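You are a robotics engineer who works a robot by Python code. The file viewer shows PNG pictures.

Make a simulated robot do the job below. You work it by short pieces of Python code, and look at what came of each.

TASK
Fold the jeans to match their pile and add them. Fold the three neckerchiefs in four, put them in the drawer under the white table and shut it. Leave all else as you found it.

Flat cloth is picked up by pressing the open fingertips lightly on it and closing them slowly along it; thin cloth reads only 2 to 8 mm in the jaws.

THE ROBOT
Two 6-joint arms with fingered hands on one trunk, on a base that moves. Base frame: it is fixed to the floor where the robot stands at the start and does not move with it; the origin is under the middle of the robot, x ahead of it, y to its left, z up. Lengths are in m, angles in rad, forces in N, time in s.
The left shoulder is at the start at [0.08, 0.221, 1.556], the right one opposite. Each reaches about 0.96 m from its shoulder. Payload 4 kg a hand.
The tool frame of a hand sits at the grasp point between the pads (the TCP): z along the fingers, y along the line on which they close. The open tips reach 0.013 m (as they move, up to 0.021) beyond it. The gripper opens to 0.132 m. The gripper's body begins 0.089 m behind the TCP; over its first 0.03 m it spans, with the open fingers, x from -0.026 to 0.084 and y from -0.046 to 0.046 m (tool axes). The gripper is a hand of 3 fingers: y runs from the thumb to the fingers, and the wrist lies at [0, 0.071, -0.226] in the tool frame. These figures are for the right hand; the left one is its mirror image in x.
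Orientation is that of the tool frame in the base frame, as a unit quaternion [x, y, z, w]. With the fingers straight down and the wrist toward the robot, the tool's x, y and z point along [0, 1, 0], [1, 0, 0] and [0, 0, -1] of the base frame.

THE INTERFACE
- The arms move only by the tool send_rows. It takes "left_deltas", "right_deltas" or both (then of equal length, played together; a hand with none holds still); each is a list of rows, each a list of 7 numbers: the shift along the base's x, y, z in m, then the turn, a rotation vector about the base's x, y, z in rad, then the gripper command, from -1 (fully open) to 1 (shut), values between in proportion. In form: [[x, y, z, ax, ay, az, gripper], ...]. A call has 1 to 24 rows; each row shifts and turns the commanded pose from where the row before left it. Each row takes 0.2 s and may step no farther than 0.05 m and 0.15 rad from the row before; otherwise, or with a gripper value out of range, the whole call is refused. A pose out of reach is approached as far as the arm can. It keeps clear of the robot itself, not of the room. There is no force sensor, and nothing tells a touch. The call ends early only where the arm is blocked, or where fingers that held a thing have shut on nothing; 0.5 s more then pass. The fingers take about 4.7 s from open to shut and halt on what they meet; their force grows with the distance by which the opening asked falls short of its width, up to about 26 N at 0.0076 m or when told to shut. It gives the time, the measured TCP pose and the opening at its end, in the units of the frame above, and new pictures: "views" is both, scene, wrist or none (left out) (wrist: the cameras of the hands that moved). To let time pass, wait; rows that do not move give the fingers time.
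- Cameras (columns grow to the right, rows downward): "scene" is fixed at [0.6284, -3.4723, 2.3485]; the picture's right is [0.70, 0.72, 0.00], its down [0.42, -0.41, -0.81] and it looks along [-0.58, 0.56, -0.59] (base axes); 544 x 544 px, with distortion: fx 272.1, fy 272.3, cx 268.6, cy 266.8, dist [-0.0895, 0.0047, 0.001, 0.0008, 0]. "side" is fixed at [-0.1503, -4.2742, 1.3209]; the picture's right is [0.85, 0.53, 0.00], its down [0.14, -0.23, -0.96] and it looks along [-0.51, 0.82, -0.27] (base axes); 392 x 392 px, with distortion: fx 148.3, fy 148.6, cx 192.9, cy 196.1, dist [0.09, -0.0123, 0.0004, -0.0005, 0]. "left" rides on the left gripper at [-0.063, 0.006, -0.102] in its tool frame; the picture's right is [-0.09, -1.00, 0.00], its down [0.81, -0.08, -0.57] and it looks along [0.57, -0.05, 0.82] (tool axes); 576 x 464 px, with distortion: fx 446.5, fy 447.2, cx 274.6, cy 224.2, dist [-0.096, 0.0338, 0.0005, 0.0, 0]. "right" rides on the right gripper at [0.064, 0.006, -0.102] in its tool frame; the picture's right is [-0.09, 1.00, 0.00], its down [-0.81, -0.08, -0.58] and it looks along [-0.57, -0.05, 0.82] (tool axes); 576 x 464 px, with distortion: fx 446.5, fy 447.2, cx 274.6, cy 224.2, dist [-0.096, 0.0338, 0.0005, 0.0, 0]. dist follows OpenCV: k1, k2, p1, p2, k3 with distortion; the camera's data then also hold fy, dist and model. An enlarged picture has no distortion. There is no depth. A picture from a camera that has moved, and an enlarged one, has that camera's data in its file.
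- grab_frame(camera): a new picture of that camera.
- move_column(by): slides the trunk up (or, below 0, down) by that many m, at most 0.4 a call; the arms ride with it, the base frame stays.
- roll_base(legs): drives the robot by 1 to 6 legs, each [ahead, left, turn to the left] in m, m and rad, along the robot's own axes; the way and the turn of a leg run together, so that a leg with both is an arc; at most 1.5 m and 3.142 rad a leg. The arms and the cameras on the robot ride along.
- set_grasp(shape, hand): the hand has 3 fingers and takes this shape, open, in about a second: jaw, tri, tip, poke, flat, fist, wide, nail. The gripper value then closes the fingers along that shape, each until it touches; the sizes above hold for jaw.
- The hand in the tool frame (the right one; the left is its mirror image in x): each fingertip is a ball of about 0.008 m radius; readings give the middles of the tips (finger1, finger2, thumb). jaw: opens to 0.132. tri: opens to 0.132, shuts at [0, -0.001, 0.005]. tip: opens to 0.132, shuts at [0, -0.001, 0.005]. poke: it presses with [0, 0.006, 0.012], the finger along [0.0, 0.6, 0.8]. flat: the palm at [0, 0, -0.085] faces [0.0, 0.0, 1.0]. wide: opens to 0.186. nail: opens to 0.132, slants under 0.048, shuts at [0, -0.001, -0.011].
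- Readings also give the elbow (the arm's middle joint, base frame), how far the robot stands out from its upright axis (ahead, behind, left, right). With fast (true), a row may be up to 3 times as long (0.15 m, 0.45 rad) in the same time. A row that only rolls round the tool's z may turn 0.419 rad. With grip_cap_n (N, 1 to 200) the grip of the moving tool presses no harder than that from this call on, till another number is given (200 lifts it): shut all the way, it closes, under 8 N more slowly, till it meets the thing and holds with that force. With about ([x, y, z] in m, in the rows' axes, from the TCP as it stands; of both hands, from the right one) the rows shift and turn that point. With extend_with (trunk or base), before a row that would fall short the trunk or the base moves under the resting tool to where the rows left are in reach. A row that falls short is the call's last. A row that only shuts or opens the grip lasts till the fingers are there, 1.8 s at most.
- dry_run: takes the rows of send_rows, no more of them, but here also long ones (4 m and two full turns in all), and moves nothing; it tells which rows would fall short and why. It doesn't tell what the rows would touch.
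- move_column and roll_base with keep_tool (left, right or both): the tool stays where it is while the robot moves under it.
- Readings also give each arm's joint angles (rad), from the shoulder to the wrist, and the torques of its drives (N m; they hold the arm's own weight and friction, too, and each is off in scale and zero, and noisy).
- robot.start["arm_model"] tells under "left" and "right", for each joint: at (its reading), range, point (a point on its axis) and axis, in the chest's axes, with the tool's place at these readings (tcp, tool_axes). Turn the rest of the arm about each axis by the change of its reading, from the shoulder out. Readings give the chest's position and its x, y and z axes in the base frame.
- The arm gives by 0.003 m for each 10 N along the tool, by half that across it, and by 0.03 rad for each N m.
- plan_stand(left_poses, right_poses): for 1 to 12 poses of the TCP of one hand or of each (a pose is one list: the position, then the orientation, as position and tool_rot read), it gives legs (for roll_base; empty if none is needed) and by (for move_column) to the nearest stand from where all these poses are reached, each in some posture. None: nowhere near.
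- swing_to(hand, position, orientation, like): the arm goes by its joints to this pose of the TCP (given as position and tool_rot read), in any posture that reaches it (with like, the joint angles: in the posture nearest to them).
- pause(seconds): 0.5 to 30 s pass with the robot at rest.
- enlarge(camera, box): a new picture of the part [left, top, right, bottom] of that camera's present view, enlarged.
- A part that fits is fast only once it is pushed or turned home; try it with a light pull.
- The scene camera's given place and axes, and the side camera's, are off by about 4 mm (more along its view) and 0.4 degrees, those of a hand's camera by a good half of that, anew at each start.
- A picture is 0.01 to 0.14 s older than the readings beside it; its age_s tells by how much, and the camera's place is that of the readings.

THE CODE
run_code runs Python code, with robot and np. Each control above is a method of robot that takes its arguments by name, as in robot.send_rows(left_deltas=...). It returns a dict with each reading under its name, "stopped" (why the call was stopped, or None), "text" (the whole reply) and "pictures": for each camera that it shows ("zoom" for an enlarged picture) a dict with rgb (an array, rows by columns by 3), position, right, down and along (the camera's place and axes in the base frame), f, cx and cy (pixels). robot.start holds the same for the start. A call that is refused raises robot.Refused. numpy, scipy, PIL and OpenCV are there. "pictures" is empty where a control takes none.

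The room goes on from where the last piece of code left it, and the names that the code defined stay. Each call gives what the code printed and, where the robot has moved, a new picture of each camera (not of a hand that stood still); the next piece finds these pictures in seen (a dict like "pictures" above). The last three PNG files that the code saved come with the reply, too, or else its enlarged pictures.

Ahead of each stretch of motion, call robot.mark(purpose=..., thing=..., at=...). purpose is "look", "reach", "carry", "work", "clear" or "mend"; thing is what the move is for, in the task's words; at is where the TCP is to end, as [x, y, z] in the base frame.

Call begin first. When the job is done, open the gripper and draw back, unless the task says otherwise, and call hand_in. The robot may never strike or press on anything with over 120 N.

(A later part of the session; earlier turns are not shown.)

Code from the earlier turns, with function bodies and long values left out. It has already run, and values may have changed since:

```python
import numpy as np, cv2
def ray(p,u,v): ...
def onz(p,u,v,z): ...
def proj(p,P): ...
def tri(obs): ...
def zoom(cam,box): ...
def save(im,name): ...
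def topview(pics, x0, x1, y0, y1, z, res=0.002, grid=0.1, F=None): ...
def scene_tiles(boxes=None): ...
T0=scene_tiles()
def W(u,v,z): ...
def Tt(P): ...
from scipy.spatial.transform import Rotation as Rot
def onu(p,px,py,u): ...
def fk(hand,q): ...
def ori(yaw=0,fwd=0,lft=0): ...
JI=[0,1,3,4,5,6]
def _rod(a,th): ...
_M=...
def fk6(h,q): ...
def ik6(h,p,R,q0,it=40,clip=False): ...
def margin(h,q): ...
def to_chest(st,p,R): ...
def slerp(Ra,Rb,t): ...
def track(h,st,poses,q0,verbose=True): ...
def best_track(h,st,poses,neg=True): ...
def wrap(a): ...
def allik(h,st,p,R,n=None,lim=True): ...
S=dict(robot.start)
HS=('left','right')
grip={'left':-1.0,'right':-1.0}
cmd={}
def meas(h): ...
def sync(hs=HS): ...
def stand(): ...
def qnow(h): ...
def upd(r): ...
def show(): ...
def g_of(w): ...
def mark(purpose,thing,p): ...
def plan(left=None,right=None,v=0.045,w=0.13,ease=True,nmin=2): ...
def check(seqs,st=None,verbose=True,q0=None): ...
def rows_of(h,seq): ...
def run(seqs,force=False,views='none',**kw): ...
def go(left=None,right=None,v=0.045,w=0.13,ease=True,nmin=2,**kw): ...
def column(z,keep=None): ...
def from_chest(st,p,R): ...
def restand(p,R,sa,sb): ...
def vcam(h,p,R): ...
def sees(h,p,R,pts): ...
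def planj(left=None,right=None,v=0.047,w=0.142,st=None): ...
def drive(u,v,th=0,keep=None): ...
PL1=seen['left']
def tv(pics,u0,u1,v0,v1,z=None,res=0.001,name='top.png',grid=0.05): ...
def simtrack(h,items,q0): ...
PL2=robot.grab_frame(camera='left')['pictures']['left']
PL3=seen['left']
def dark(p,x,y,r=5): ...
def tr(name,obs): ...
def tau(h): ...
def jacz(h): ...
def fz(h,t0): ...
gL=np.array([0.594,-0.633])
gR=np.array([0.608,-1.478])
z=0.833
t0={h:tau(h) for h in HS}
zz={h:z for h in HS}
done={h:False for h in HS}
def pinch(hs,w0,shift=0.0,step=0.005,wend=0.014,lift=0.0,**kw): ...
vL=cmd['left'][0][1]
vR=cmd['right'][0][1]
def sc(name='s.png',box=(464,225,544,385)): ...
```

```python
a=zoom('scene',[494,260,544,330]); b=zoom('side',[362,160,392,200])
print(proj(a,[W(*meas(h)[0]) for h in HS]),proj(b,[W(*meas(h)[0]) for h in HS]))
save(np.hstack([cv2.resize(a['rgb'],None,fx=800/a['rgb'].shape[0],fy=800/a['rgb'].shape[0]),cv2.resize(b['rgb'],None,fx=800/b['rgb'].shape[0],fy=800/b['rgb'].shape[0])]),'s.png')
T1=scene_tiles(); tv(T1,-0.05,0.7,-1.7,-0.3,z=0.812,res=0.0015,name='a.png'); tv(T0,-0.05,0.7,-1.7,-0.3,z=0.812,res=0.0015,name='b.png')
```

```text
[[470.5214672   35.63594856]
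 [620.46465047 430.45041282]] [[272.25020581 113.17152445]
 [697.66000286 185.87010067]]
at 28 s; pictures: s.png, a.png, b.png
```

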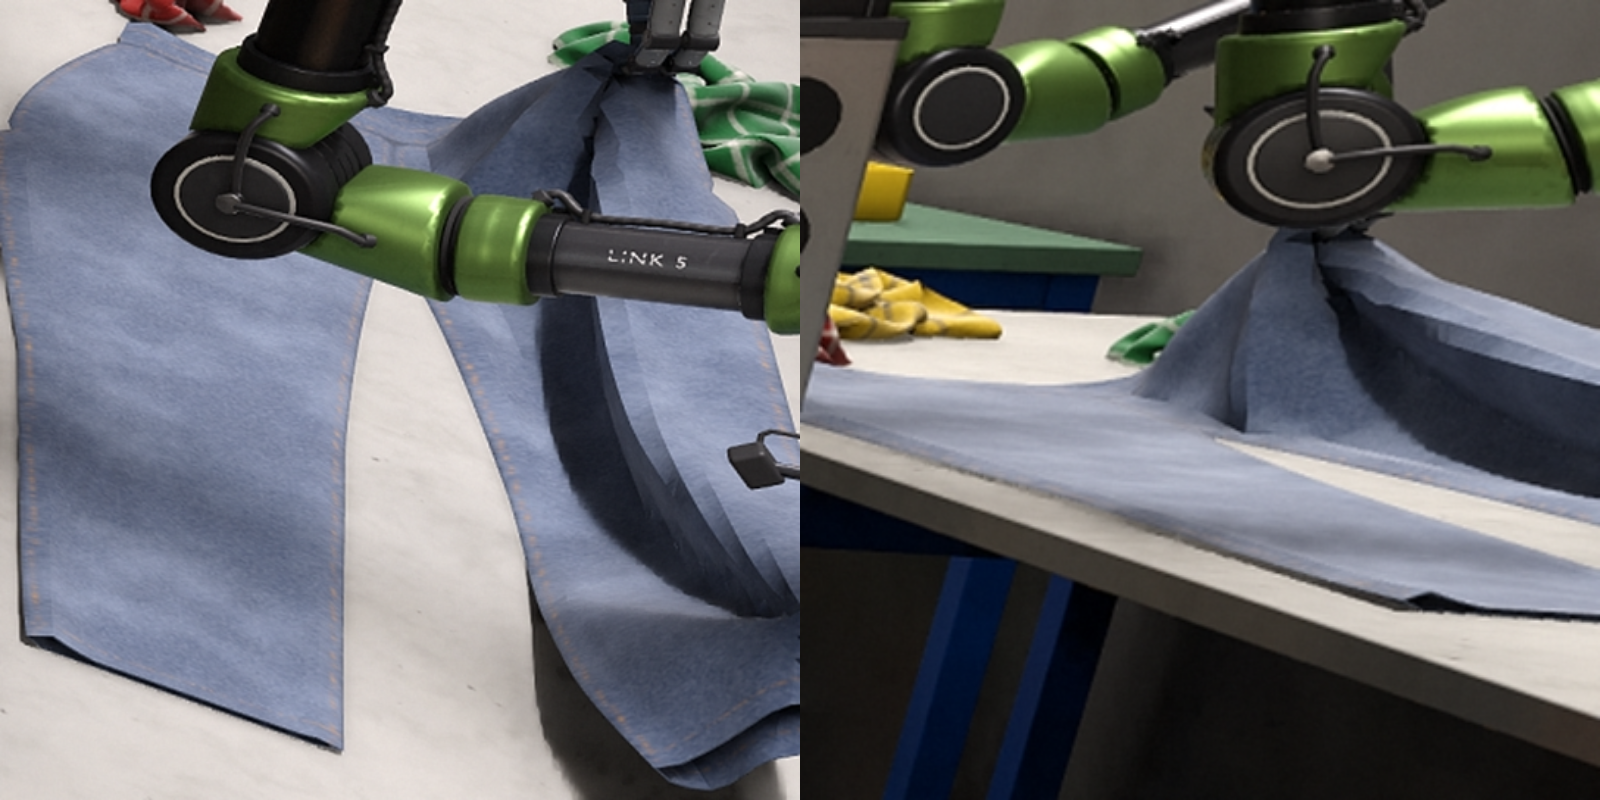

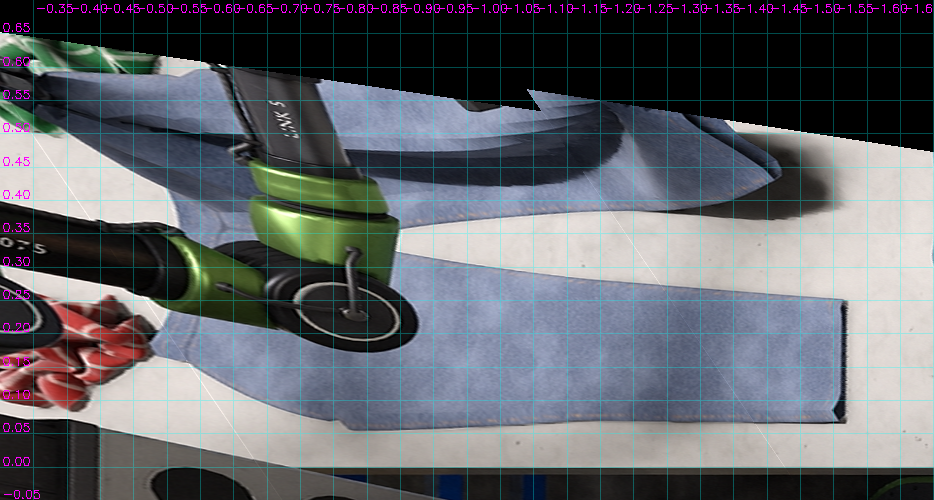

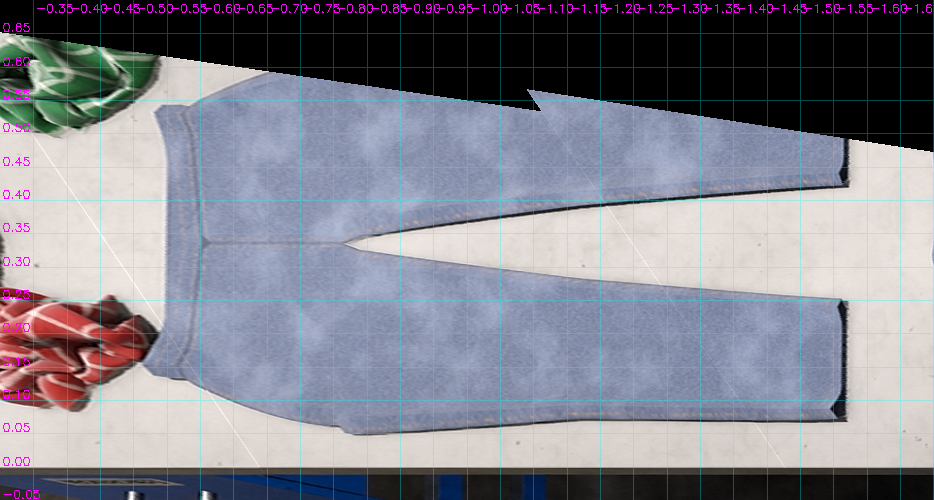

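```python
print(tau('left'),tau('right'))
vL2=vL+0.012; vR2=vR-0.018
sq=plan([([0.44,vL2,1.02],ori(-85,45))],[([0.44,vR2,1.02],ori(84,45))],v=0.025,w=0.1); check(sq)
run(sq); show(); print(tau('left'),tau('right'))
def sc2(name='s.png',A=[484,250,544,335],B=[352,155,392,205]):
    a=zoom('scene',A); b=zoom('side',B)
    save(np.hstack([cv2.resize(i['rgb'],None,fx=760/i['rgb'].shape[0],fy=760/i['rgb'].shape[0],interpolation=cv2.INTER_CUBIC) for i in (a,b)]),name); return a,b
_=sc2()
```

```text
[ 1.32  8.89  8.65 -1.01  0.39 -0.06] [ 1.46 10.24  7.51 -0.7   0.5   0.09]
check left rows 7 margin 0.21 at row 6 joint 2 wrist 1.11 elbow z 1.07 dq 0.12 q_end [ 0.4  -0.41  2.36 -0.46 -1.11 -1.57]
check right rows 7 margin 0.30 at row 6 joint 2 wrist 1.07 elbow z 1.07 dq 0.09 q_end [ 0.67 -0.28  2.27 -0.22 -1.07 -1.84]
t 30.2 stand [ 1.000e-03 -1.017e+00 -6.000e-03  1.451e+00]
  left p [ 0.4404 -0.6447  1.0192] z [ 0.71 -0.01 -0.71] y [ 0.06 -1.    0.07] w 0.0108 dcmd [ 0.4 -2.6 -0.8] q [ 0.39 -0.4   2.35 -0.46 -1.12 -1.56]
  right p [ 0.4407 -1.4719  1.0184] z [ 0.71  0.   -0.71] y [0.08 0.99 0.08] w 0.0085 dcmd [ 0.7  1.7 -1.6] q [ 0.66 -0.27  2.26 -0.23 -1.08 -1.82]
[ 3.38  3.38  9.3  -1.56  1.12  0.15] [ 2.29  5.7   8.29 -1.25  1.43  0.35]
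at 31 s; pictures: scene, right, left, side, s.png
```

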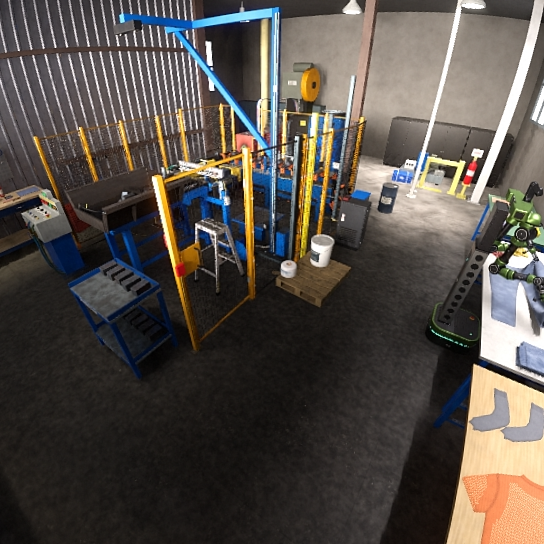

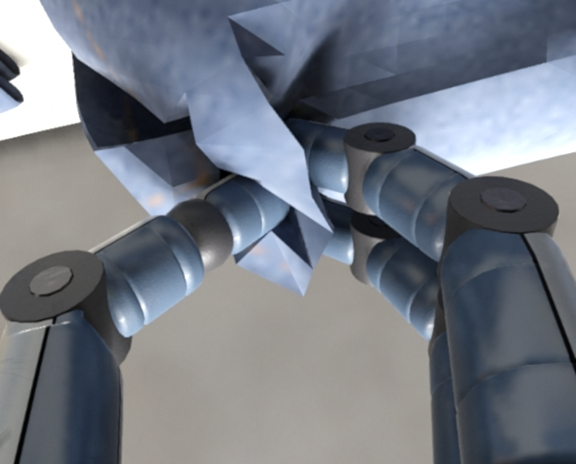

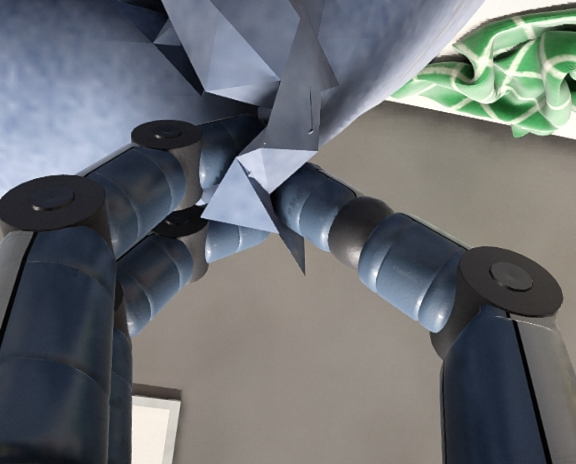

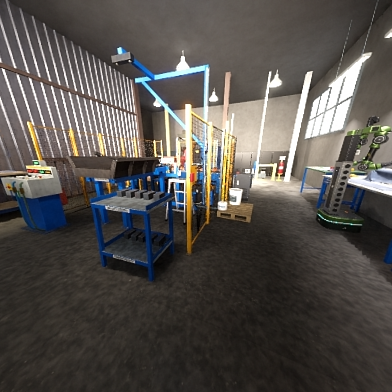

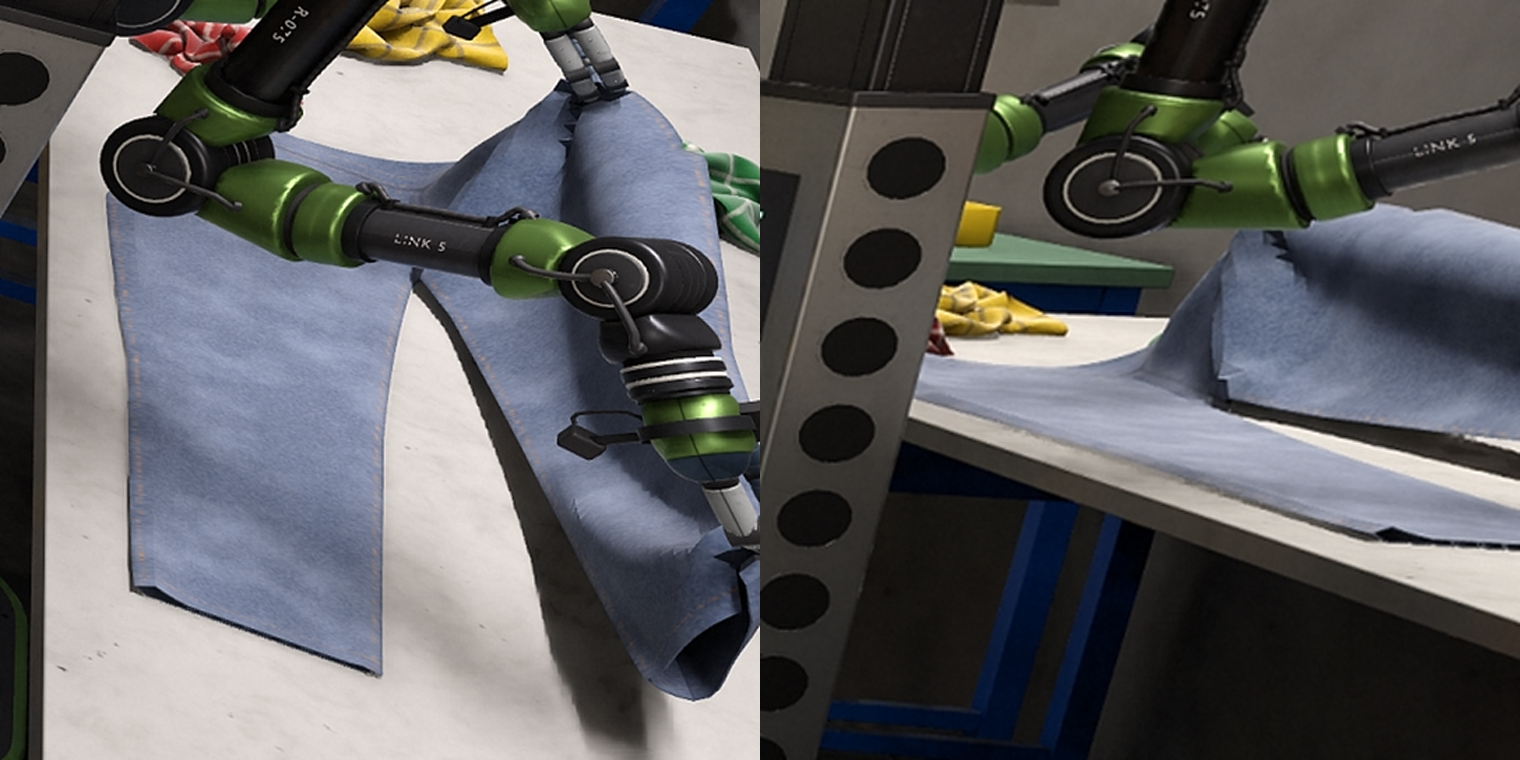

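```python
sA=stand()
for back in (0.19,0.23):
  sB=(sA[0]-back,)+sA[1:]
  print(back)
  simtrack('right',[(sA,[([0.46,vR2,0.985],ori(84,45))]),(sB,[([0.46-back,vR2,0.985],ori(84,45)),([0.18,vR2,0.91],ori(80,50)),([0.125,vR2,0.845],ori(80,55))])],qnow('right'))
  simtrack('left',[(sA,[([0.46,vL2,0.985],ori(-85,45))]),(sB,[([0.46-back,vL2,0.985],ori(-85,45)),([0.18,vL2,0.91],ori(-90,50)),([0.135,vL2,0.845],ori(-95,55))])],qnow('left'))
```

```text
0.19
r [ 0.46  -1.474  0.985] q [ 0.63 -0.26  2.14 -0.27 -0.99 -1.77] mg 0.42 j2 wr 0.99 elb z 1.08 
r [ 0.27  -1.474  0.985] q [ 0.63 -0.26  2.14 -0.27 -0.99 -1.77] mg 0.42 j2 wr 0.99 elb z 1.08 
r [ 0.18  -1.474  0.91 ] q [ 0.92 -0.47  2.05  0.05 -0.63 -2.03] mg 0.44 j2 wr 0.63 elb z 1.10 
r [ 0.125 -1.474  0.845] q [ 1.24 -0.5   1.83  0.79 -0.48 -2.84] mg 0.16 j5 wr 0.48 elb z 1.10 
l [ 0.46  -0.642  0.985] q [ 0.37 -0.38  2.23 -0.51 -1.04 -1.49] mg 0.33 j2 wr 1.04 elb z 1.09 
l [ 0.27  -0.642  0.985] q [ 0.37 -0.38  2.23 -0.51 -1.04 -1.49] mg 0.33 j2 wr 1.04 elb z 1.09 
l [ 0.18  -0.642  0.91 ] q [ 0.65 -0.65  2.11 -0.39 -0.45 -1.62] mg 0.35 j2 wr 0.45 elb z 1.13 
l [ 0.135 -0.642  0.845] q [ 1.02 -0.67  1.85  1.44 -0.23 -3.59] mg -0.58 j5 wr 0.21 elb z 1.13 
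0.23
r [ 0.46  -1.474  0.985] q [ 0.63 -0.26  2.14 -0.27 -0.99 -1.77] mg 0.42 j2 wr 0.99 elb z 1.08 
r [ 0.23  -1.474  0.985] q [ 0.63 -0.26  2.14 -0.27 -0.99 -1.77] mg 0.42 j2 wr 0.99 elb z 1.08 
r [ 0.18  -1.474  0.91 ] q [ 0.78 -0.4   2.   -0.13 -0.66 -1.8 ] mg 0.46 j2 wr 0.66 elb z 1.09 
r [ 0.125 -1.474  0.845] q [ 1.04 -0.46  1.81  0.47 -0.38 -2.44] mg 0.57 j5 wr 0.38 elb z 1.10 
l [ 0.46  -0.642  0.985] q [ 0.37 -0.38  2.23 -0.51 -1.04 -1.49] mg 0.33 j2 wr 1.04 elb z 1.09 
l [ 0.23  -0.642  0.985] q [ 0.37 -0.38  2.23 -0.51 -1.04 -1.49] mg 0.33 j2 wr 1.04 elb z 1.09 
l [ 0.18  -0.642  0.91 ] q [ 0.51 -0.55  2.07 -0.56 -0.56 -1.41] mg 0.38 j2 wr 0.56 elb z 1.11 
l [ 0.135 -0.642  0.845] q [ 0.75 -0.61  1.83 -0.46 -0.06 -1.58] mg 0.54 j1 wr 0.06 elb z 1.12
at 31 s; pictures: none, as the robot has not moved
```

```python
go([([0.455,vL2,0.985],ori(-85,45))],[([0.455,vR2,0.985],ori(84,45))],v=0.02)
st=stand(); drive(st[0]-0.21,st[1],st[2]); show()
_=sc2('a.png')
sq=plan([([0.19,vL2,0.92],ori(-85,45)),([0.155,vL2-0.004,0.875],ori(-88,45))],[([0.18,vR2,0.92],ori(82,45)),([0.145,vR2+0.008,0.875],ori(82,45))],v=0.02); check(sq)
run(sq); show()
_=sc2('b.png')
```

```text
t 36.1 stand [-0.214 -1.019 -0.     1.451]
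  left p [ 0.2425 -0.6427  0.9833] z [ 0.71 -0.   -0.71] y [ 0.06 -1.    0.07] w 0.0108 dcmd [0. 0. 0.] q [ 0.37 -0.38  2.24 -0.5  -1.04 -1.48]
  right p [ 0.2465 -1.4695  0.983 ] z [ 0.71  0.   -0.71] y [0.07 0.99 0.08] w 0.0085 dcmd [0. 0. 0.] q [ 0.62 -0.26  2.15 -0.27 -0.98 -1.76]
check left rows 9 margin 0.34 at row 0 joint 2 wrist 0.55 elbow z 1.09 dq 0.08 q_end [ 0.56 -0.6   2.03 -0.53 -0.55 -1.47]
check right rows 9 margin 0.42 at row 0 joint 2 wrist 0.59 elbow z 1.08 dq 0.05 q_end [ 0.89 -0.48  1.99 -0.05 -0.59 -2.01]
t 38.6 stand [-0.214 -1.019 -0.     1.451]
  left p [ 0.2335 -0.6437  0.9748] z [ 0.71 -0.01 -0.7 ] y [ 0.06 -1.    0.07] w 0.0107 dcmd [78.5  2.5 99.8] q [ 0.38 -0.41  2.23 -0.5  -1.   -1.48]
  right p [ 0.224  -1.4708  0.9658] z [ 0.71  0.01 -0.7 ] y [0.07 0.99 0.08] w 0.0084 dcmd [79.  -5.2 90.8] q [ 0.68 -0.32  2.14 -0.23 -0.91 -1.79]
at 39 s; pictures: scene, right, left, side, a.png, b.png
```

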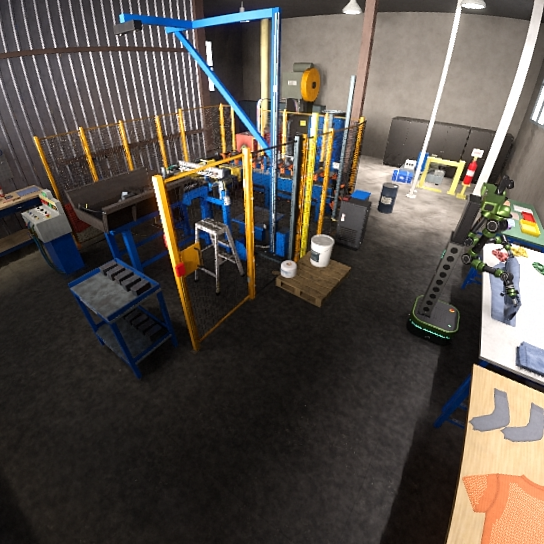

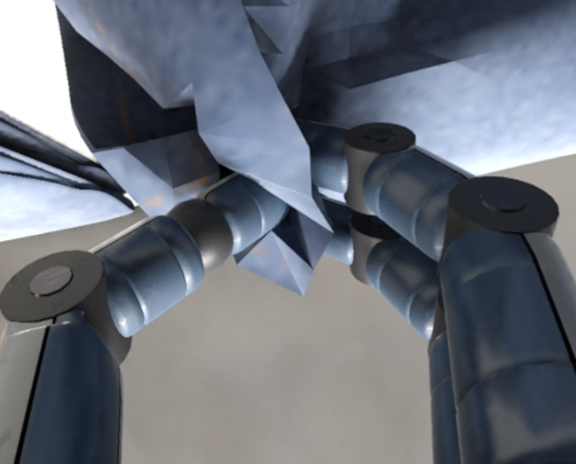

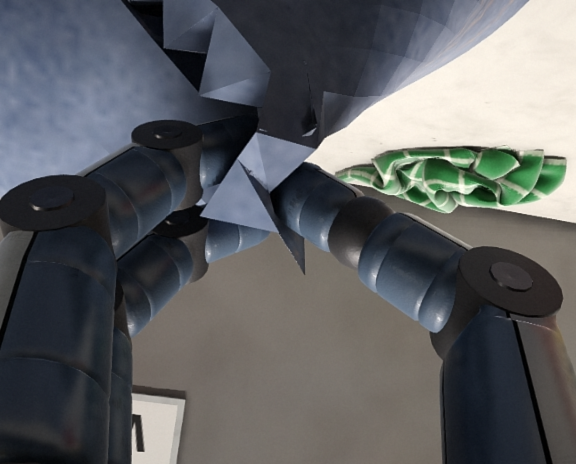

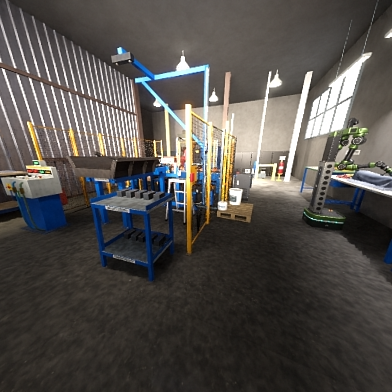

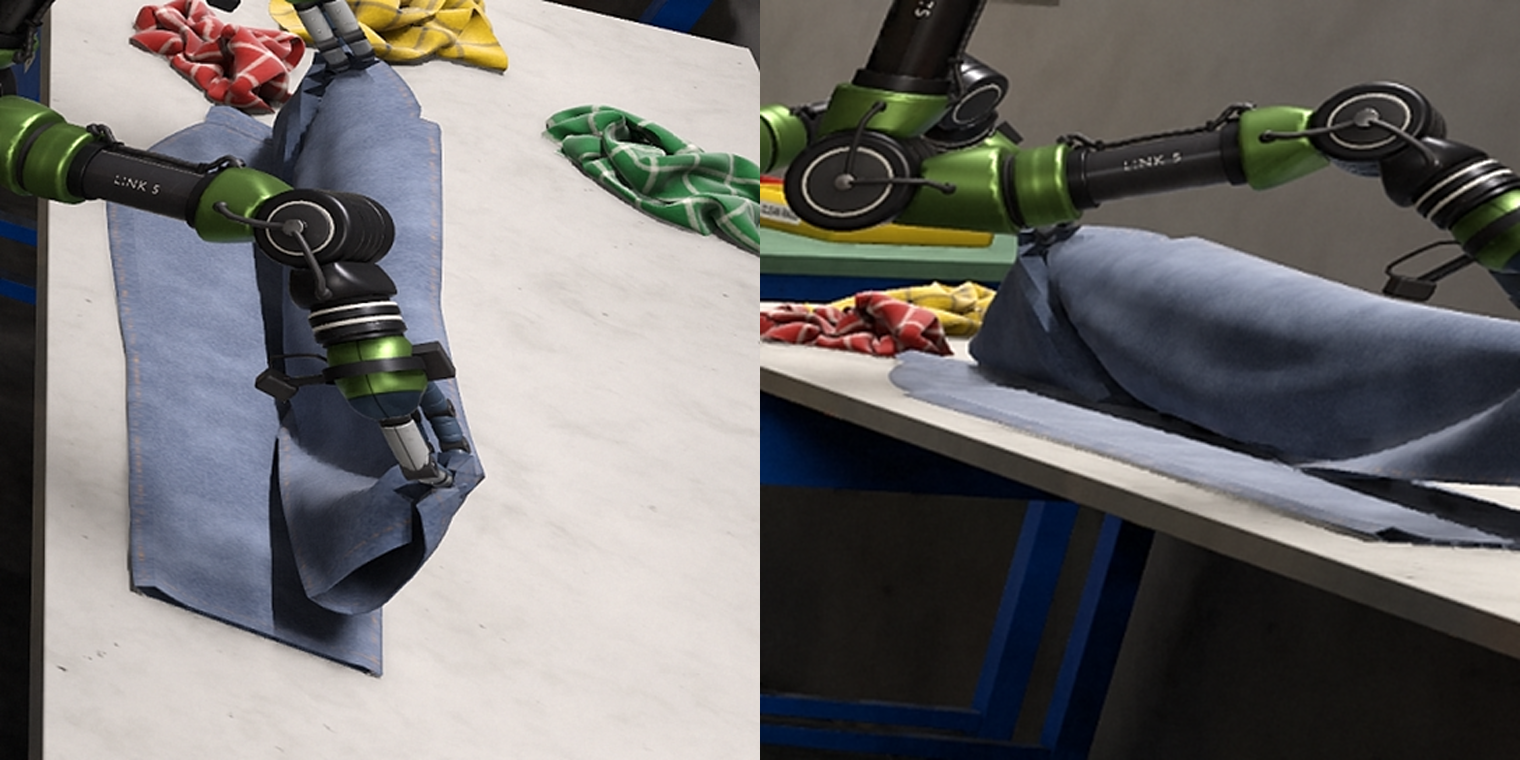

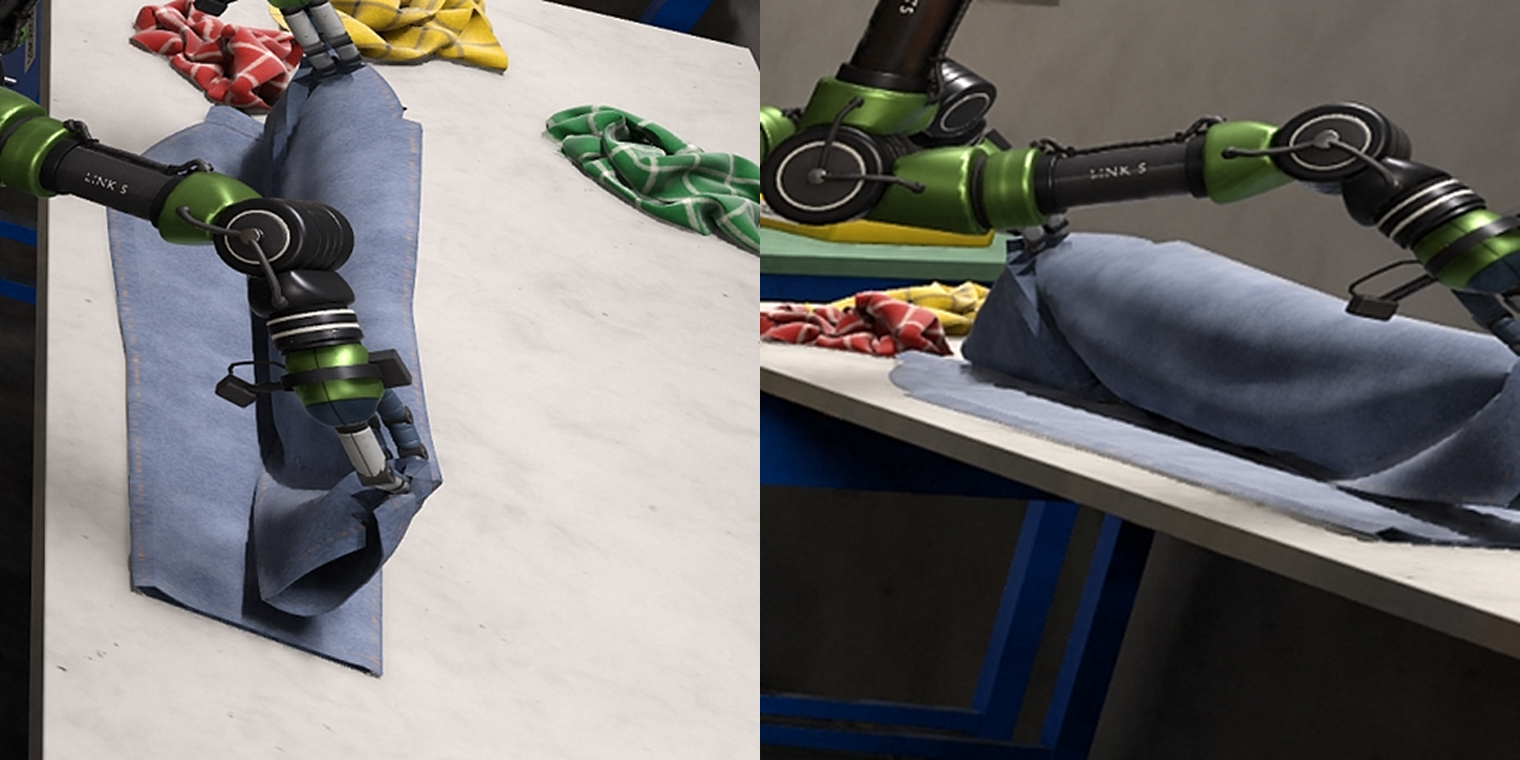

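```python
print(S['text']); sync()
sq=plan([([0.19,vL2,0.92],ori(-85,45)),([0.155,vL2-0.004,0.875],ori(-88,45))],[([0.18,vR2,0.92],ori(82,45)),([0.145,vR2+0.008,0.875],ori(82,45))],v=0.02)
def dry(sq):
    n=len(next(iter(sq.values()))); k=int(np.ceil(n/24)); idx=list(range(k-1,n,k))
    if idx[-1]!=n-1: idx=idx[:23]+[n-1]
    r=robot.dry_run(**{h+'_deltas':rows_of(h,[s[i] for i in idx]) for h,s in sq.items()}); return r
r=dry(sq); print(r.keys()); print(r['text'])
```

```text
clock: 38.6
left_position: [0.8444, -0.274, 0.9748]
left_tool_rot: [0.913, 0.134, 0.384, -0.018]
left_grip_width: 0.0107
left_shape: jaw
left_fingertips: [[-0.0128, 0.0113, 0.0042], [0.0119, 0.0095, 0.0031], [-0.0002, -0.0064, -0.0004]]
left_joint angles: [0.382, -0.408, 0.0, 2.229, -0.497, -1.002, -1.478]
left_joint torques: [3.04, 3.26, -0.34, 9.86, -1.49, 0.87, 0.16]
left_elbow: [0.42, -0.56, 1.092]
left hand out of reach, approached as far as the arm can: row 2 (row 2: the arm would meet the robot's body; short by 0.012 m and 0.0 rad)
right_position: [1.0005, -1.0863, 0.9658]
right_tool_rot: [-0.042, 0.922, 0.063, 0.379]
right_grip_width: 0.0084
right_shape: jaw
right_fingertips: [[0.0111, 0.0076, 0.0033], [-0.0123, 0.009, 0.004], [0.0005, -0.0055, 0.0002]]
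right_joint angles: [0.677, -0.316, 0.0, 2.14, -0.234, -0.913, -1.792]
right_joint torques: [2.49, 5.16, -0.17, 8.25, -1.04, 1.35, 0.34]
right_elbow: [0.532, -0.893, 1.083]
left joints allow a turn about the tool's z of: [0.0, -1.745]
right joints allow a turn about the tool's z of: [1.745, -0.524]
trunk travel left (down, up): [-0.703, 0.137]
robot x, y, heading: [0.4807, -0.7317, 0.201]
stands out: [0.47, 0.29, 0.43, 0.51]
chest position: [0.4821, -0.7295, 1.4506]
chest axes: [[0.98, 0.1992, -0.0009], [-0.1992, 0.98, 0.0001], [0.0009, 0.0001, 1.0]]
dict_keys(['stopped', 'text', 'left hand would fall short', 'right hand would fall short', 'left fingertips at the last pose, as now bent (base frame)', 'right fingertips at the last pose, as now bent (base frame)', 'pictures'])
left hand would fall short: row 1, 2, 3, 4, 5, 6, 7, 8 (row 1: the arm would meet the robot's body; short by 0.009 m and 0.0 rad; no clear posture reaches the last pose from here; it does with the base 0.071 m ahead and 0.071 to the left; it does with the tool turned by [0.175, 0.052, 0.192] rad about the base axes; with extend_with the robot looks for a place from which the rows are in reach)
right hand would fall short: row 5, 6, 7, 8 (row 5: the arm would meet the robot's body; short by 0.009 m and 0.0 rad; the last pose is in reach with the trunk moved by 0.1 m; with extend_with the robot looks for a place from which the rows are in reach)
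left fingertips at the last pose, as now bent (base frame): [[0.766, -0.303, 0.863], [0.781, -0.298, 0.882], [0.767, -0.286, 0.875]]
right fingertips at the last pose, as now bent (base frame): [[0.915, -1.09, 0.865], [0.933, -1.088, 0.881], [0.923, -1.104, 0.874]]
at 39 s; pictures: scene, side
```

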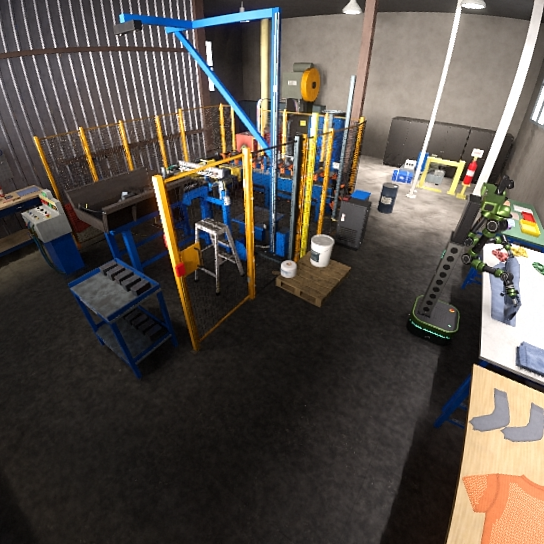

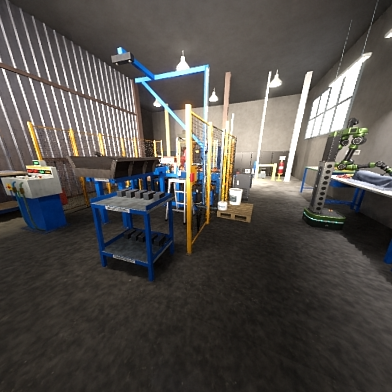

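```python
def margin(h,q):
    m=_M[h]; mg=np.minimum(q-m['lo'],m['hi']-q); mg[2]=min(q[2]-0.35,m['hi'][2]-q[2]); mg[1]=min(mg[1],q[1]+0.43); return mg
def dry_ok(sq):
    r=dry(sq); bad=[(k,v) for k,v in r.items() if 'fall short' in k and v and 'no row' not in str(v) and str(v).lower()!='none']
    return bad,r
def run(seqs,force=False,views='none',**kw):
    res=check(seqs,verbose=False)
    if not force and min(x[0] for x in res.values())<0.02:
        check(seqs); raise RuntimeError('path outside limits')
    n=len(next(iter(seqs.values()))); r=None
    k=int(np.ceil(n/24)); cuts=np.linspace(0,n,k+1).round().astype(int)
    for a,b in zip(cuts[:-1],cuts[1:]):
        args={h+'_deltas':rows_of(h,s[a:b]) for h,s in seqs.items()}
        if not force and not kw.get('fast'):
            d=robot.dry_run(**args)
            if 'short by' in d['text']: print(d['text']); raise RuntimeError('dry run falls short')
        r=upd(robot.send_rows(**args,views=views if b==n else 'none',**kw))
        for h,s in seqs.items(): cmd[h]=(s[b-1][0],s[b-1][1]); grip[h]=s[b-1][2]
        if r.get('stopped') or 'out of reach' in r['text']:
            print(r['text']); sync(list(seqs)); raise RuntimeError('stopped')
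    return r
sB=(-0.35,-1.03,0,1.451)
pl,Rl=meas('left');pr,Rr=meas('right')
simtrack('right',[(sB,[(pr,Rr),([0.37,vR2,1.0],ori(84,65)),([0.36,vR2,0.93],ori(84,65)),([0.25,vR2,0.89],ori(82,60)),([0.14,vR2,0.855],ori(80,55))])],qnow('right'))
simtrack('left',[(sB,[(pl,Rl),([0.19,vL2,0.92],ori(-85,50)),([0.135,vL2,0.855],ori(-90,52))])],qnow('left'))
```

```text
r [ 0.224 -1.471  0.966] q [ 0.42 -0.02  1.86 -0.46 -1.02 -1.52] mg 0.18 j1 wr 0.95 elb z 1.08 
r [ 0.37  -1.474  1.   ] q [ 0.34  0.22  1.48 -0.66 -0.68 -1.07] mg 0.46 j1 wr 0.68 elb z 1.09 
r [ 0.36  -1.474  0.93 ] q [ 0.34  0.21  1.29 -0.86 -0.52 -0.83] mg 0.64 j1 wr 0.52 elb z 1.09 
r [ 0.25  -1.474  0.89 ] q [ 0.44 -0.04  1.53 -0.67 -0.53 -1.06] mg 0.39 j1 wr 0.53 elb z 1.08 
r [ 0.14  -1.474  0.855] q [ 0.59 -0.25  1.68 -0.48 -0.49 -1.31] mg 0.18 j1 wr 0.49 elb z 1.08 
l [ 0.233 -0.644  0.975] q [ 0.27 -0.04  1.91 -0.57 -1.1  -1.4 ] mg 0.12 j1 wr 1.04 elb z 1.08 
l [ 0.19  -0.642  0.92 ] q [ 0.32 -0.2   1.86 -0.63 -0.83 -1.25] mg 0.23 j1 wr 0.83 elb z 1.08 
l [ 0.135 -0.642  0.855] q [ 0.4  -0.33  1.75 -0.8  -0.51 -1.1 ] mg 0.10 j1 wr 0.51 elb z 1.08
at 39 s; pictures: none, as the robot has not moved
```

```python
mark('mend','jeans',[0.36,vR2,0.935])
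drive(-0.35,-1.03,0,keep='both'); show()
go(right=[([0.30,vR2,1.005],ori(84,58)),([0.37,vR2,0.99],ori(84,66)),([0.365,vR2,0.94],ori(84,66))],v=0.025); show()
_=sc2('b.png')
```

```text
t 42.6 stand [-0.351 -1.029 -0.002  1.45 ]
  left p [ 0.2312 -0.6435  0.9737] z [ 0.71 -0.01 -0.71] y [ 0.06 -1.    0.07] w 0.0107 dcmd [0. 0. 0.] q [ 0.27 -0.05  1.92 -0.57 -1.1  -1.4 ]
  right p [ 0.2221 -1.4702  0.9647] z [ 0.71  0.01 -0.71] y [0.08 0.99 0.08] w 0.0084 dcmd [0. 0. 0.] q [ 0.43 -0.02  1.86 -0.45 -1.02 -1.52]
t 45.9 stand [-0.351 -1.029 -0.002  1.451]
  left p [ 0.2314 -0.6461  0.9735] z [ 0.71 -0.01 -0.7 ] y [ 0.06 -1.    0.08] w 0.0095 dcmd [ 0.2 -2.6 -0.2] q [ 0.26 -0.05  1.92 -0.56 -1.1  -1.4 ]
  right p [ 0.3639 -1.4704  0.9404] z [ 0.92  0.01 -0.4 ] y [0.03 0.99 0.1 ] w 0.0082 dcmd [-1.1  3.2  0.4] q [ 0.34  0.21  1.32 -0.83 -0.52 -0.85]
at 46 s; pictures: scene, right, side, b.png
```

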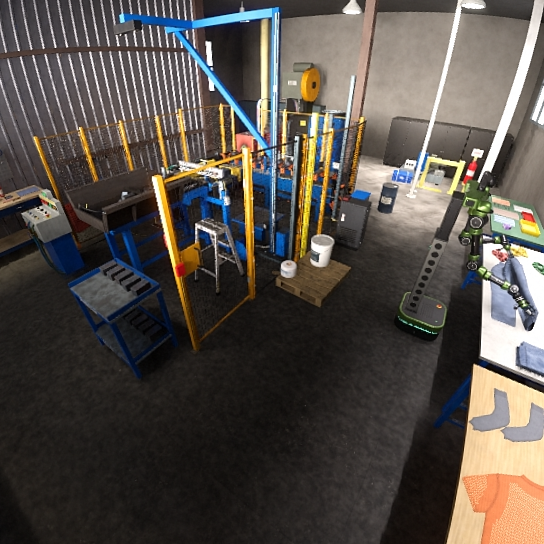

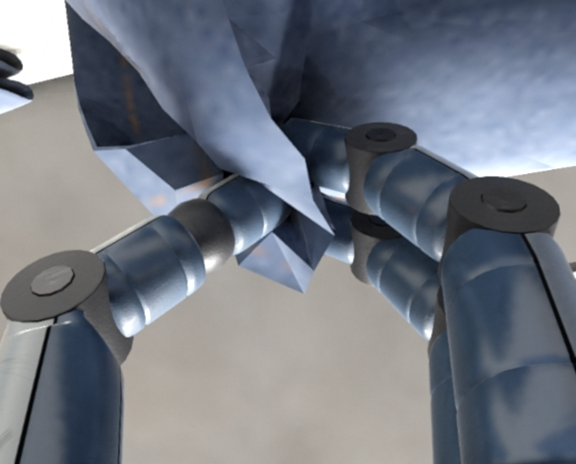

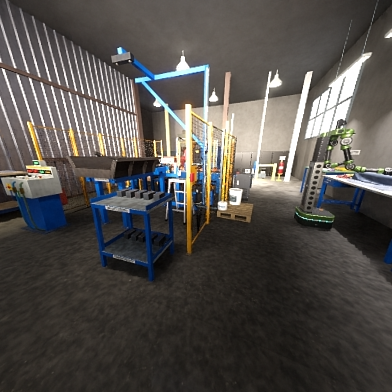

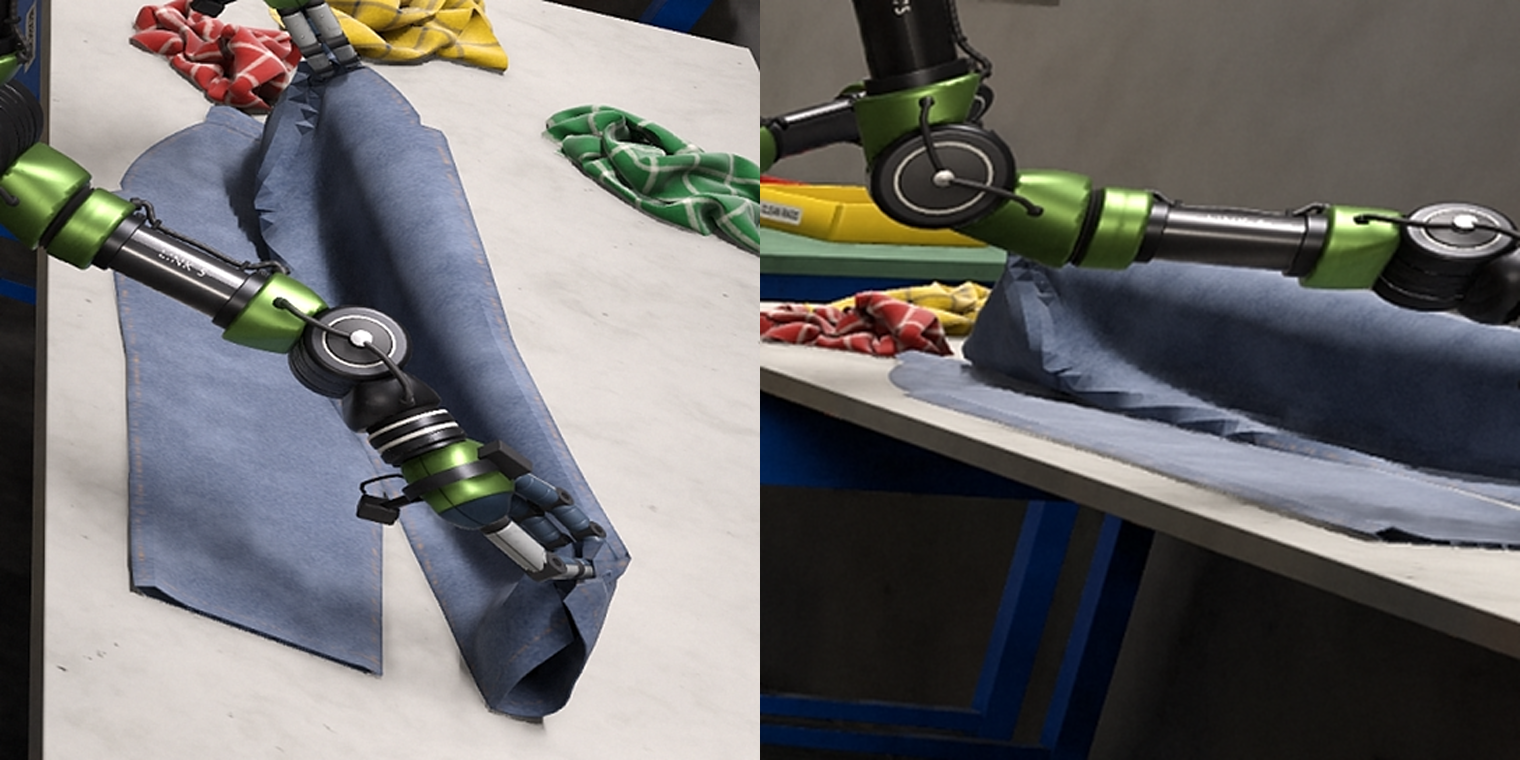

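```python
mark('work','jeans',[0.14,vR2,0.86])
go([([0.20,vL2,0.94],ori(-85,50)),([0.16,vL2-0.005,0.885],ori(-88,54))],[([0.26,vR2,0.915],ori(84,62)),([0.16,vR2,0.88],ori(82,56))],v=0.022); show()
_=sc2('b.png')
```

```text
t 49.1 stand [-0.351 -1.029 -0.002  1.451]
  left p [ 0.1591 -0.6486  0.8861] z [ 0.81 -0.   -0.59] y [ 0.02 -1.    0.03] w 0.0092 dcmd [-0.9 -1.4  1.1] q [ 0.34 -0.3   1.81 -0.76 -0.61 -1.09]
  right p [ 0.1599 -1.4724  0.8811] z [ 0.83 -0.   -0.55] y [0.08 0.99 0.12] w 0.008 dcmd [-0.1  1.2  1.1] q [ 0.55 -0.22  1.72 -0.49 -0.52 -1.31]
at 50 s; pictures: scene, right, left, side, b.png
```

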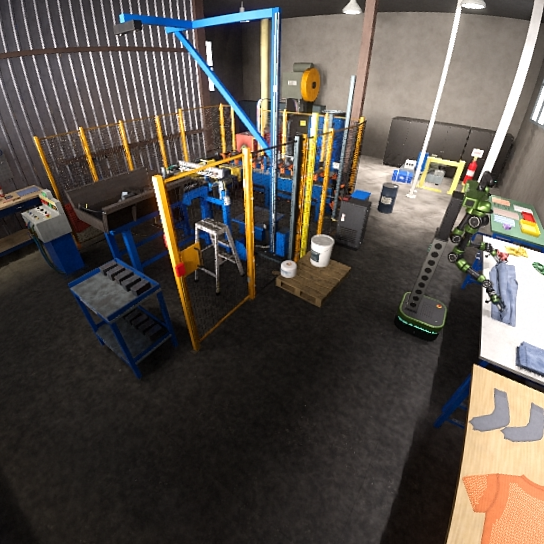

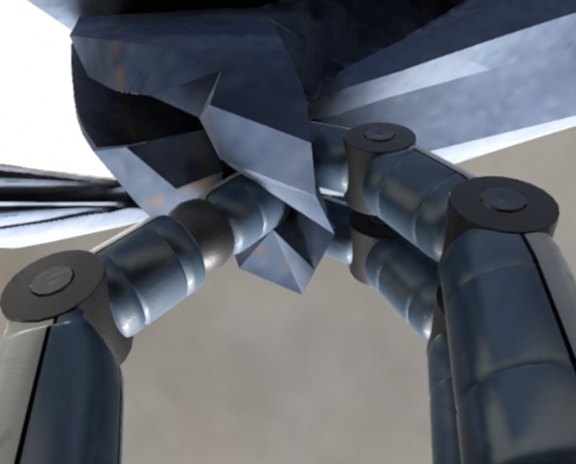

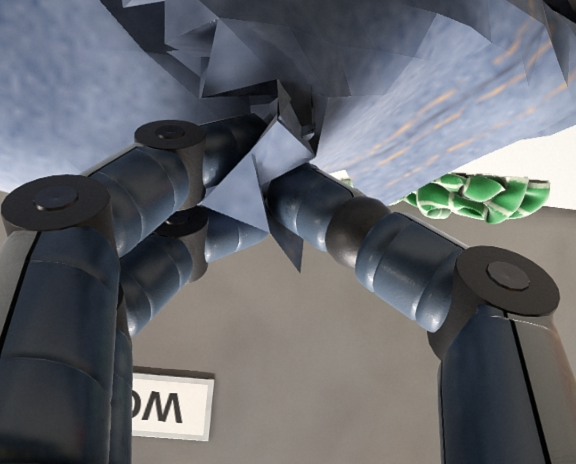

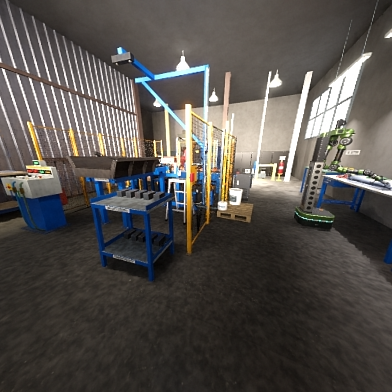

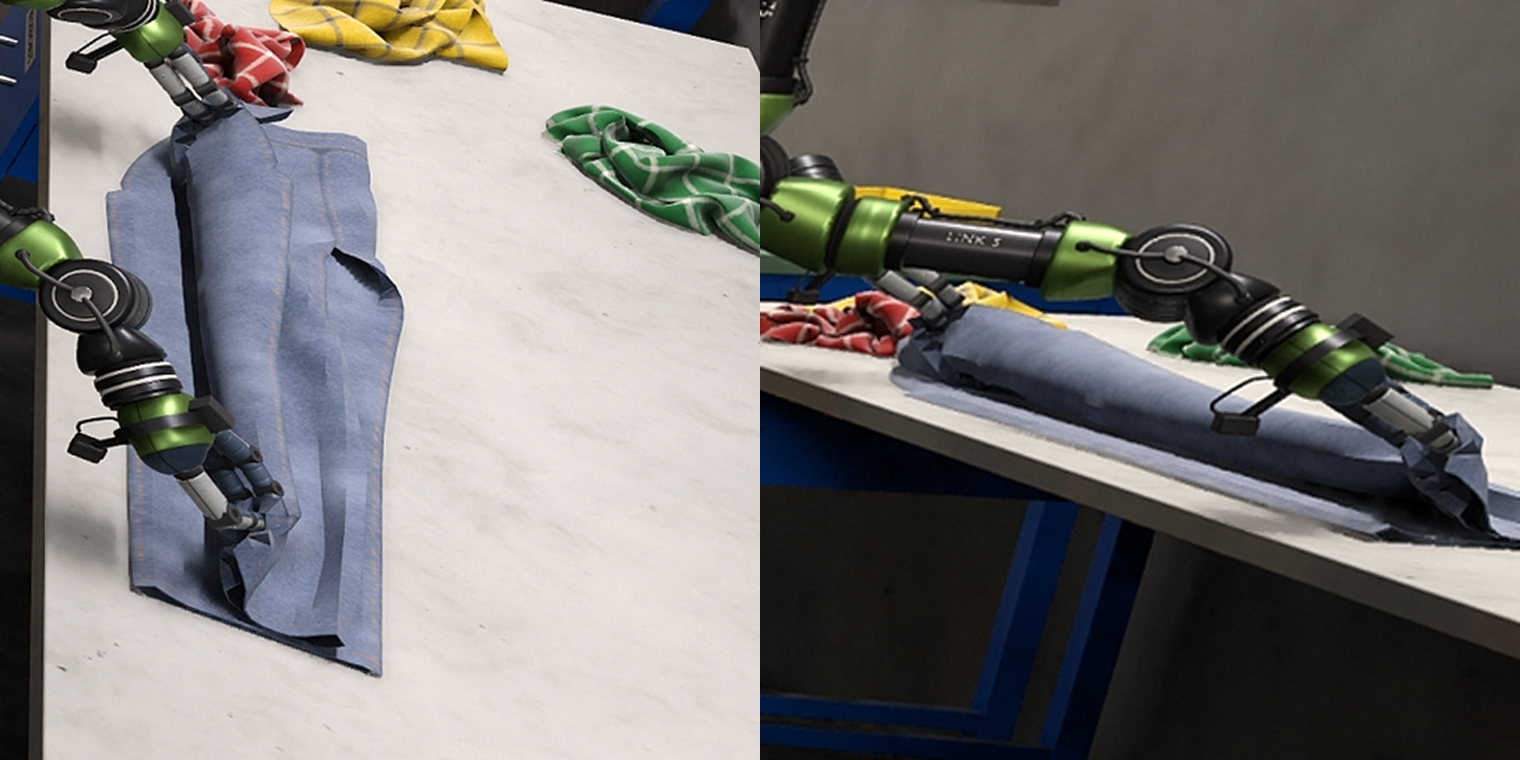

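```python
T1=scene_tiles(); tv(T1,-0.05,0.6,-1.7,-0.3,z=0.812,res=0.0015,name='a.png')
def oriT(yaw,fwd,post=0):
    """yaw, then tilt forward, then turn about the vertical by post"""
    return Rot.from_euler('z',post,degrees=True).as_matrix()@ori(yaw,fwd)
st=stand()
for post in (0,10):
  print(post)
  simtrack('right',[(st,[([0.27,vR2,0.98],oriT(86,80,-post)),([0.38,vR2,1.03],oriT(90,115,-post)),([0.28,vR2,0.98],oriT(90,110,-post)),([0.17,vR2,0.91],oriT(90,95,-post))])],qnow('right'))
  simtrack('left',[(st,[([0.27,vL2,0.98],oriT(-88,80,post)),([0.38,vL2,1.03],oriT(-90,115,post)),([0.28,vL2,0.98],oriT(-90,110,post)),([0.17,vL2,0.91],oriT(-90,95,post))])],qnow('left'))
```

```text
0
r [ 0.27  -1.474  0.98 ] q [ 0.45 -0.07  1.6  -1.06 -0.3  -0.54] mg 0.24 j1 wr 0.30 elb z 1.07 
r [ 0.38  -1.474  1.03 ] q [ 0.33  0.4   0.7  -2.63 -0.89  1.38] mg 0.24 j3 wr 0.27 elb z 1.12 
r [ 0.28  -1.474  0.98 ] q [ 0.42  0.11  1.02 -2.71 -0.76  1.4 ] mg 0.15 j3 wr 0.76 elb z 1.08 
r [ 0.17  -1.474  0.91 ] q [ 0.62 -0.17  1.28 -2.98 -0.53  1.48] mg -0.12 j3 wr 0.53 elb z 1.07 
l [ 0.27  -0.642  0.98 ] q [ 0.29 -0.12  1.65 -1.29 -0.43 -0.33] mg 0.16 j1 wr 0.43 elb z 1.07 
l [ 0.38  -0.642  1.03 ] q [ 0.21  0.33  0.81 -2.49 -0.92  1.23] mg 0.35 j1 wr 0.42 elb z 1.11 
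l [ 0.28  -0.642  0.98 ] q [ 0.28  0.04  1.1  -2.53 -0.82  1.22] mg 0.34 j3 wr 0.82 elb z 1.08 
l [ 0.17  -0.642  0.91 ] q [ 0.42 -0.24  1.35 -2.63 -0.6   1.17] mg 0.19 j1 wr 0.60 elb z 1.08 
10
r [ 0.27  -1.474  0.98 ] q [ 0.33 -0.06  1.6  -1.29 -0.57 -0.28] mg 0.23 j1 wr 0.50 elb z 1.07 
r [ 0.38  -1.474  1.03 ] q [ 0.25  0.43  0.66 -2.39 -1.04  1.17] mg 0.31 j2 wr 0.56 elb z 1.13 
r [ 0.28  -1.474  0.98 ] q [ 0.32  0.11  1.02 -2.4  -0.91  1.11] mg 0.46 j3 wr 0.91 elb z 1.08 
r [ 0.17  -1.474  0.91 ] q [ 0.46 -0.19  1.3  -2.43 -0.66  1.  ] mg 0.24 j1 wr 0.66 elb z 1.08 
l [ 0.27  -0.642  0.98 ] q [ 0.17 -0.11  1.63 -1.38 -0.72 -0.2 ] mg 0.16 j1 wr 0.61 elb z 1.07 
l [ 0.38  -0.642  1.03 ] q [ 0.13  0.37  0.75 -2.28 -1.09  1.05] mg 0.37 j1 wr 0.71 elb z 1.12 
l [ 0.28  -0.642  0.98 ] q [ 0.17  0.07  1.07 -2.26 -1.    0.99] mg 0.50 j1 wr 1.00 elb z 1.08 
l [ 0.17  -0.642  0.91 ] q [ 0.25 -0.24  1.34 -2.19 -0.81  0.81] mg 0.19 j1 wr 0.81 elb z 1.08
at 50 s; pictures: a.png
```

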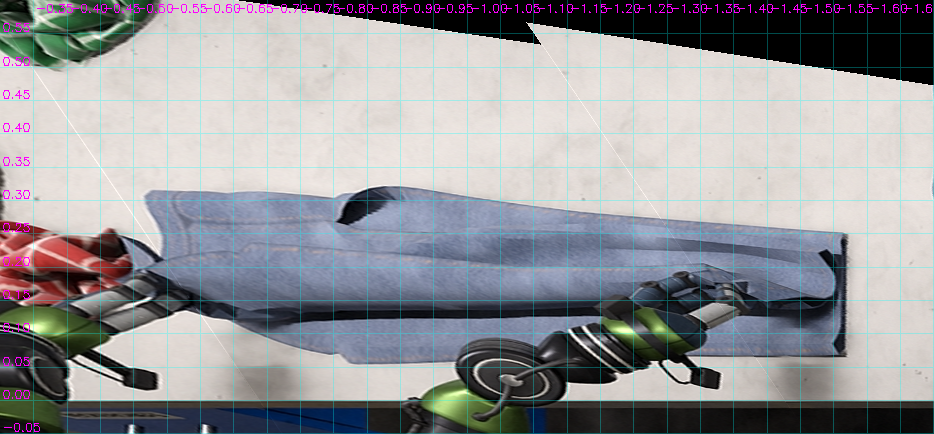

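```python
mark('mend','jeans',[0.39,vR2,1.035])
go([([0.27,vL2,0.985],oriT(-88,80,8)),([0.39,vL2,1.035],oriT(-90,118,10))],[([0.27,vR2,0.985],oriT(86,80,-8)),([0.39,vR2,1.035],oriT(90,118,-10))],v=0.03,w=0.11); show()
_=sc2('b.png')
```

```text
t 53.6 stand [-0.351 -1.029 -0.002  1.451]
  left p [ 0.3894 -0.6445  1.0325] z [0.87 0.14 0.47] y [ 0.17 -0.99 -0.  ] w 0.0092 dcmd [-0.6 -2.4 -2.5] q [ 0.13  0.46  0.6  -2.33 -1.18  1.16]
  right p [ 0.389  -1.4716  1.0333] z [ 0.87 -0.15  0.47] y [ 0.17  0.99 -0.  ] w 0.0082 dcmd [-1.   2.  -1.7] q [ 0.25  0.52  0.5  -2.43 -1.13  1.26]
at 55 s; pictures: scene, right, left, side, b.png
```

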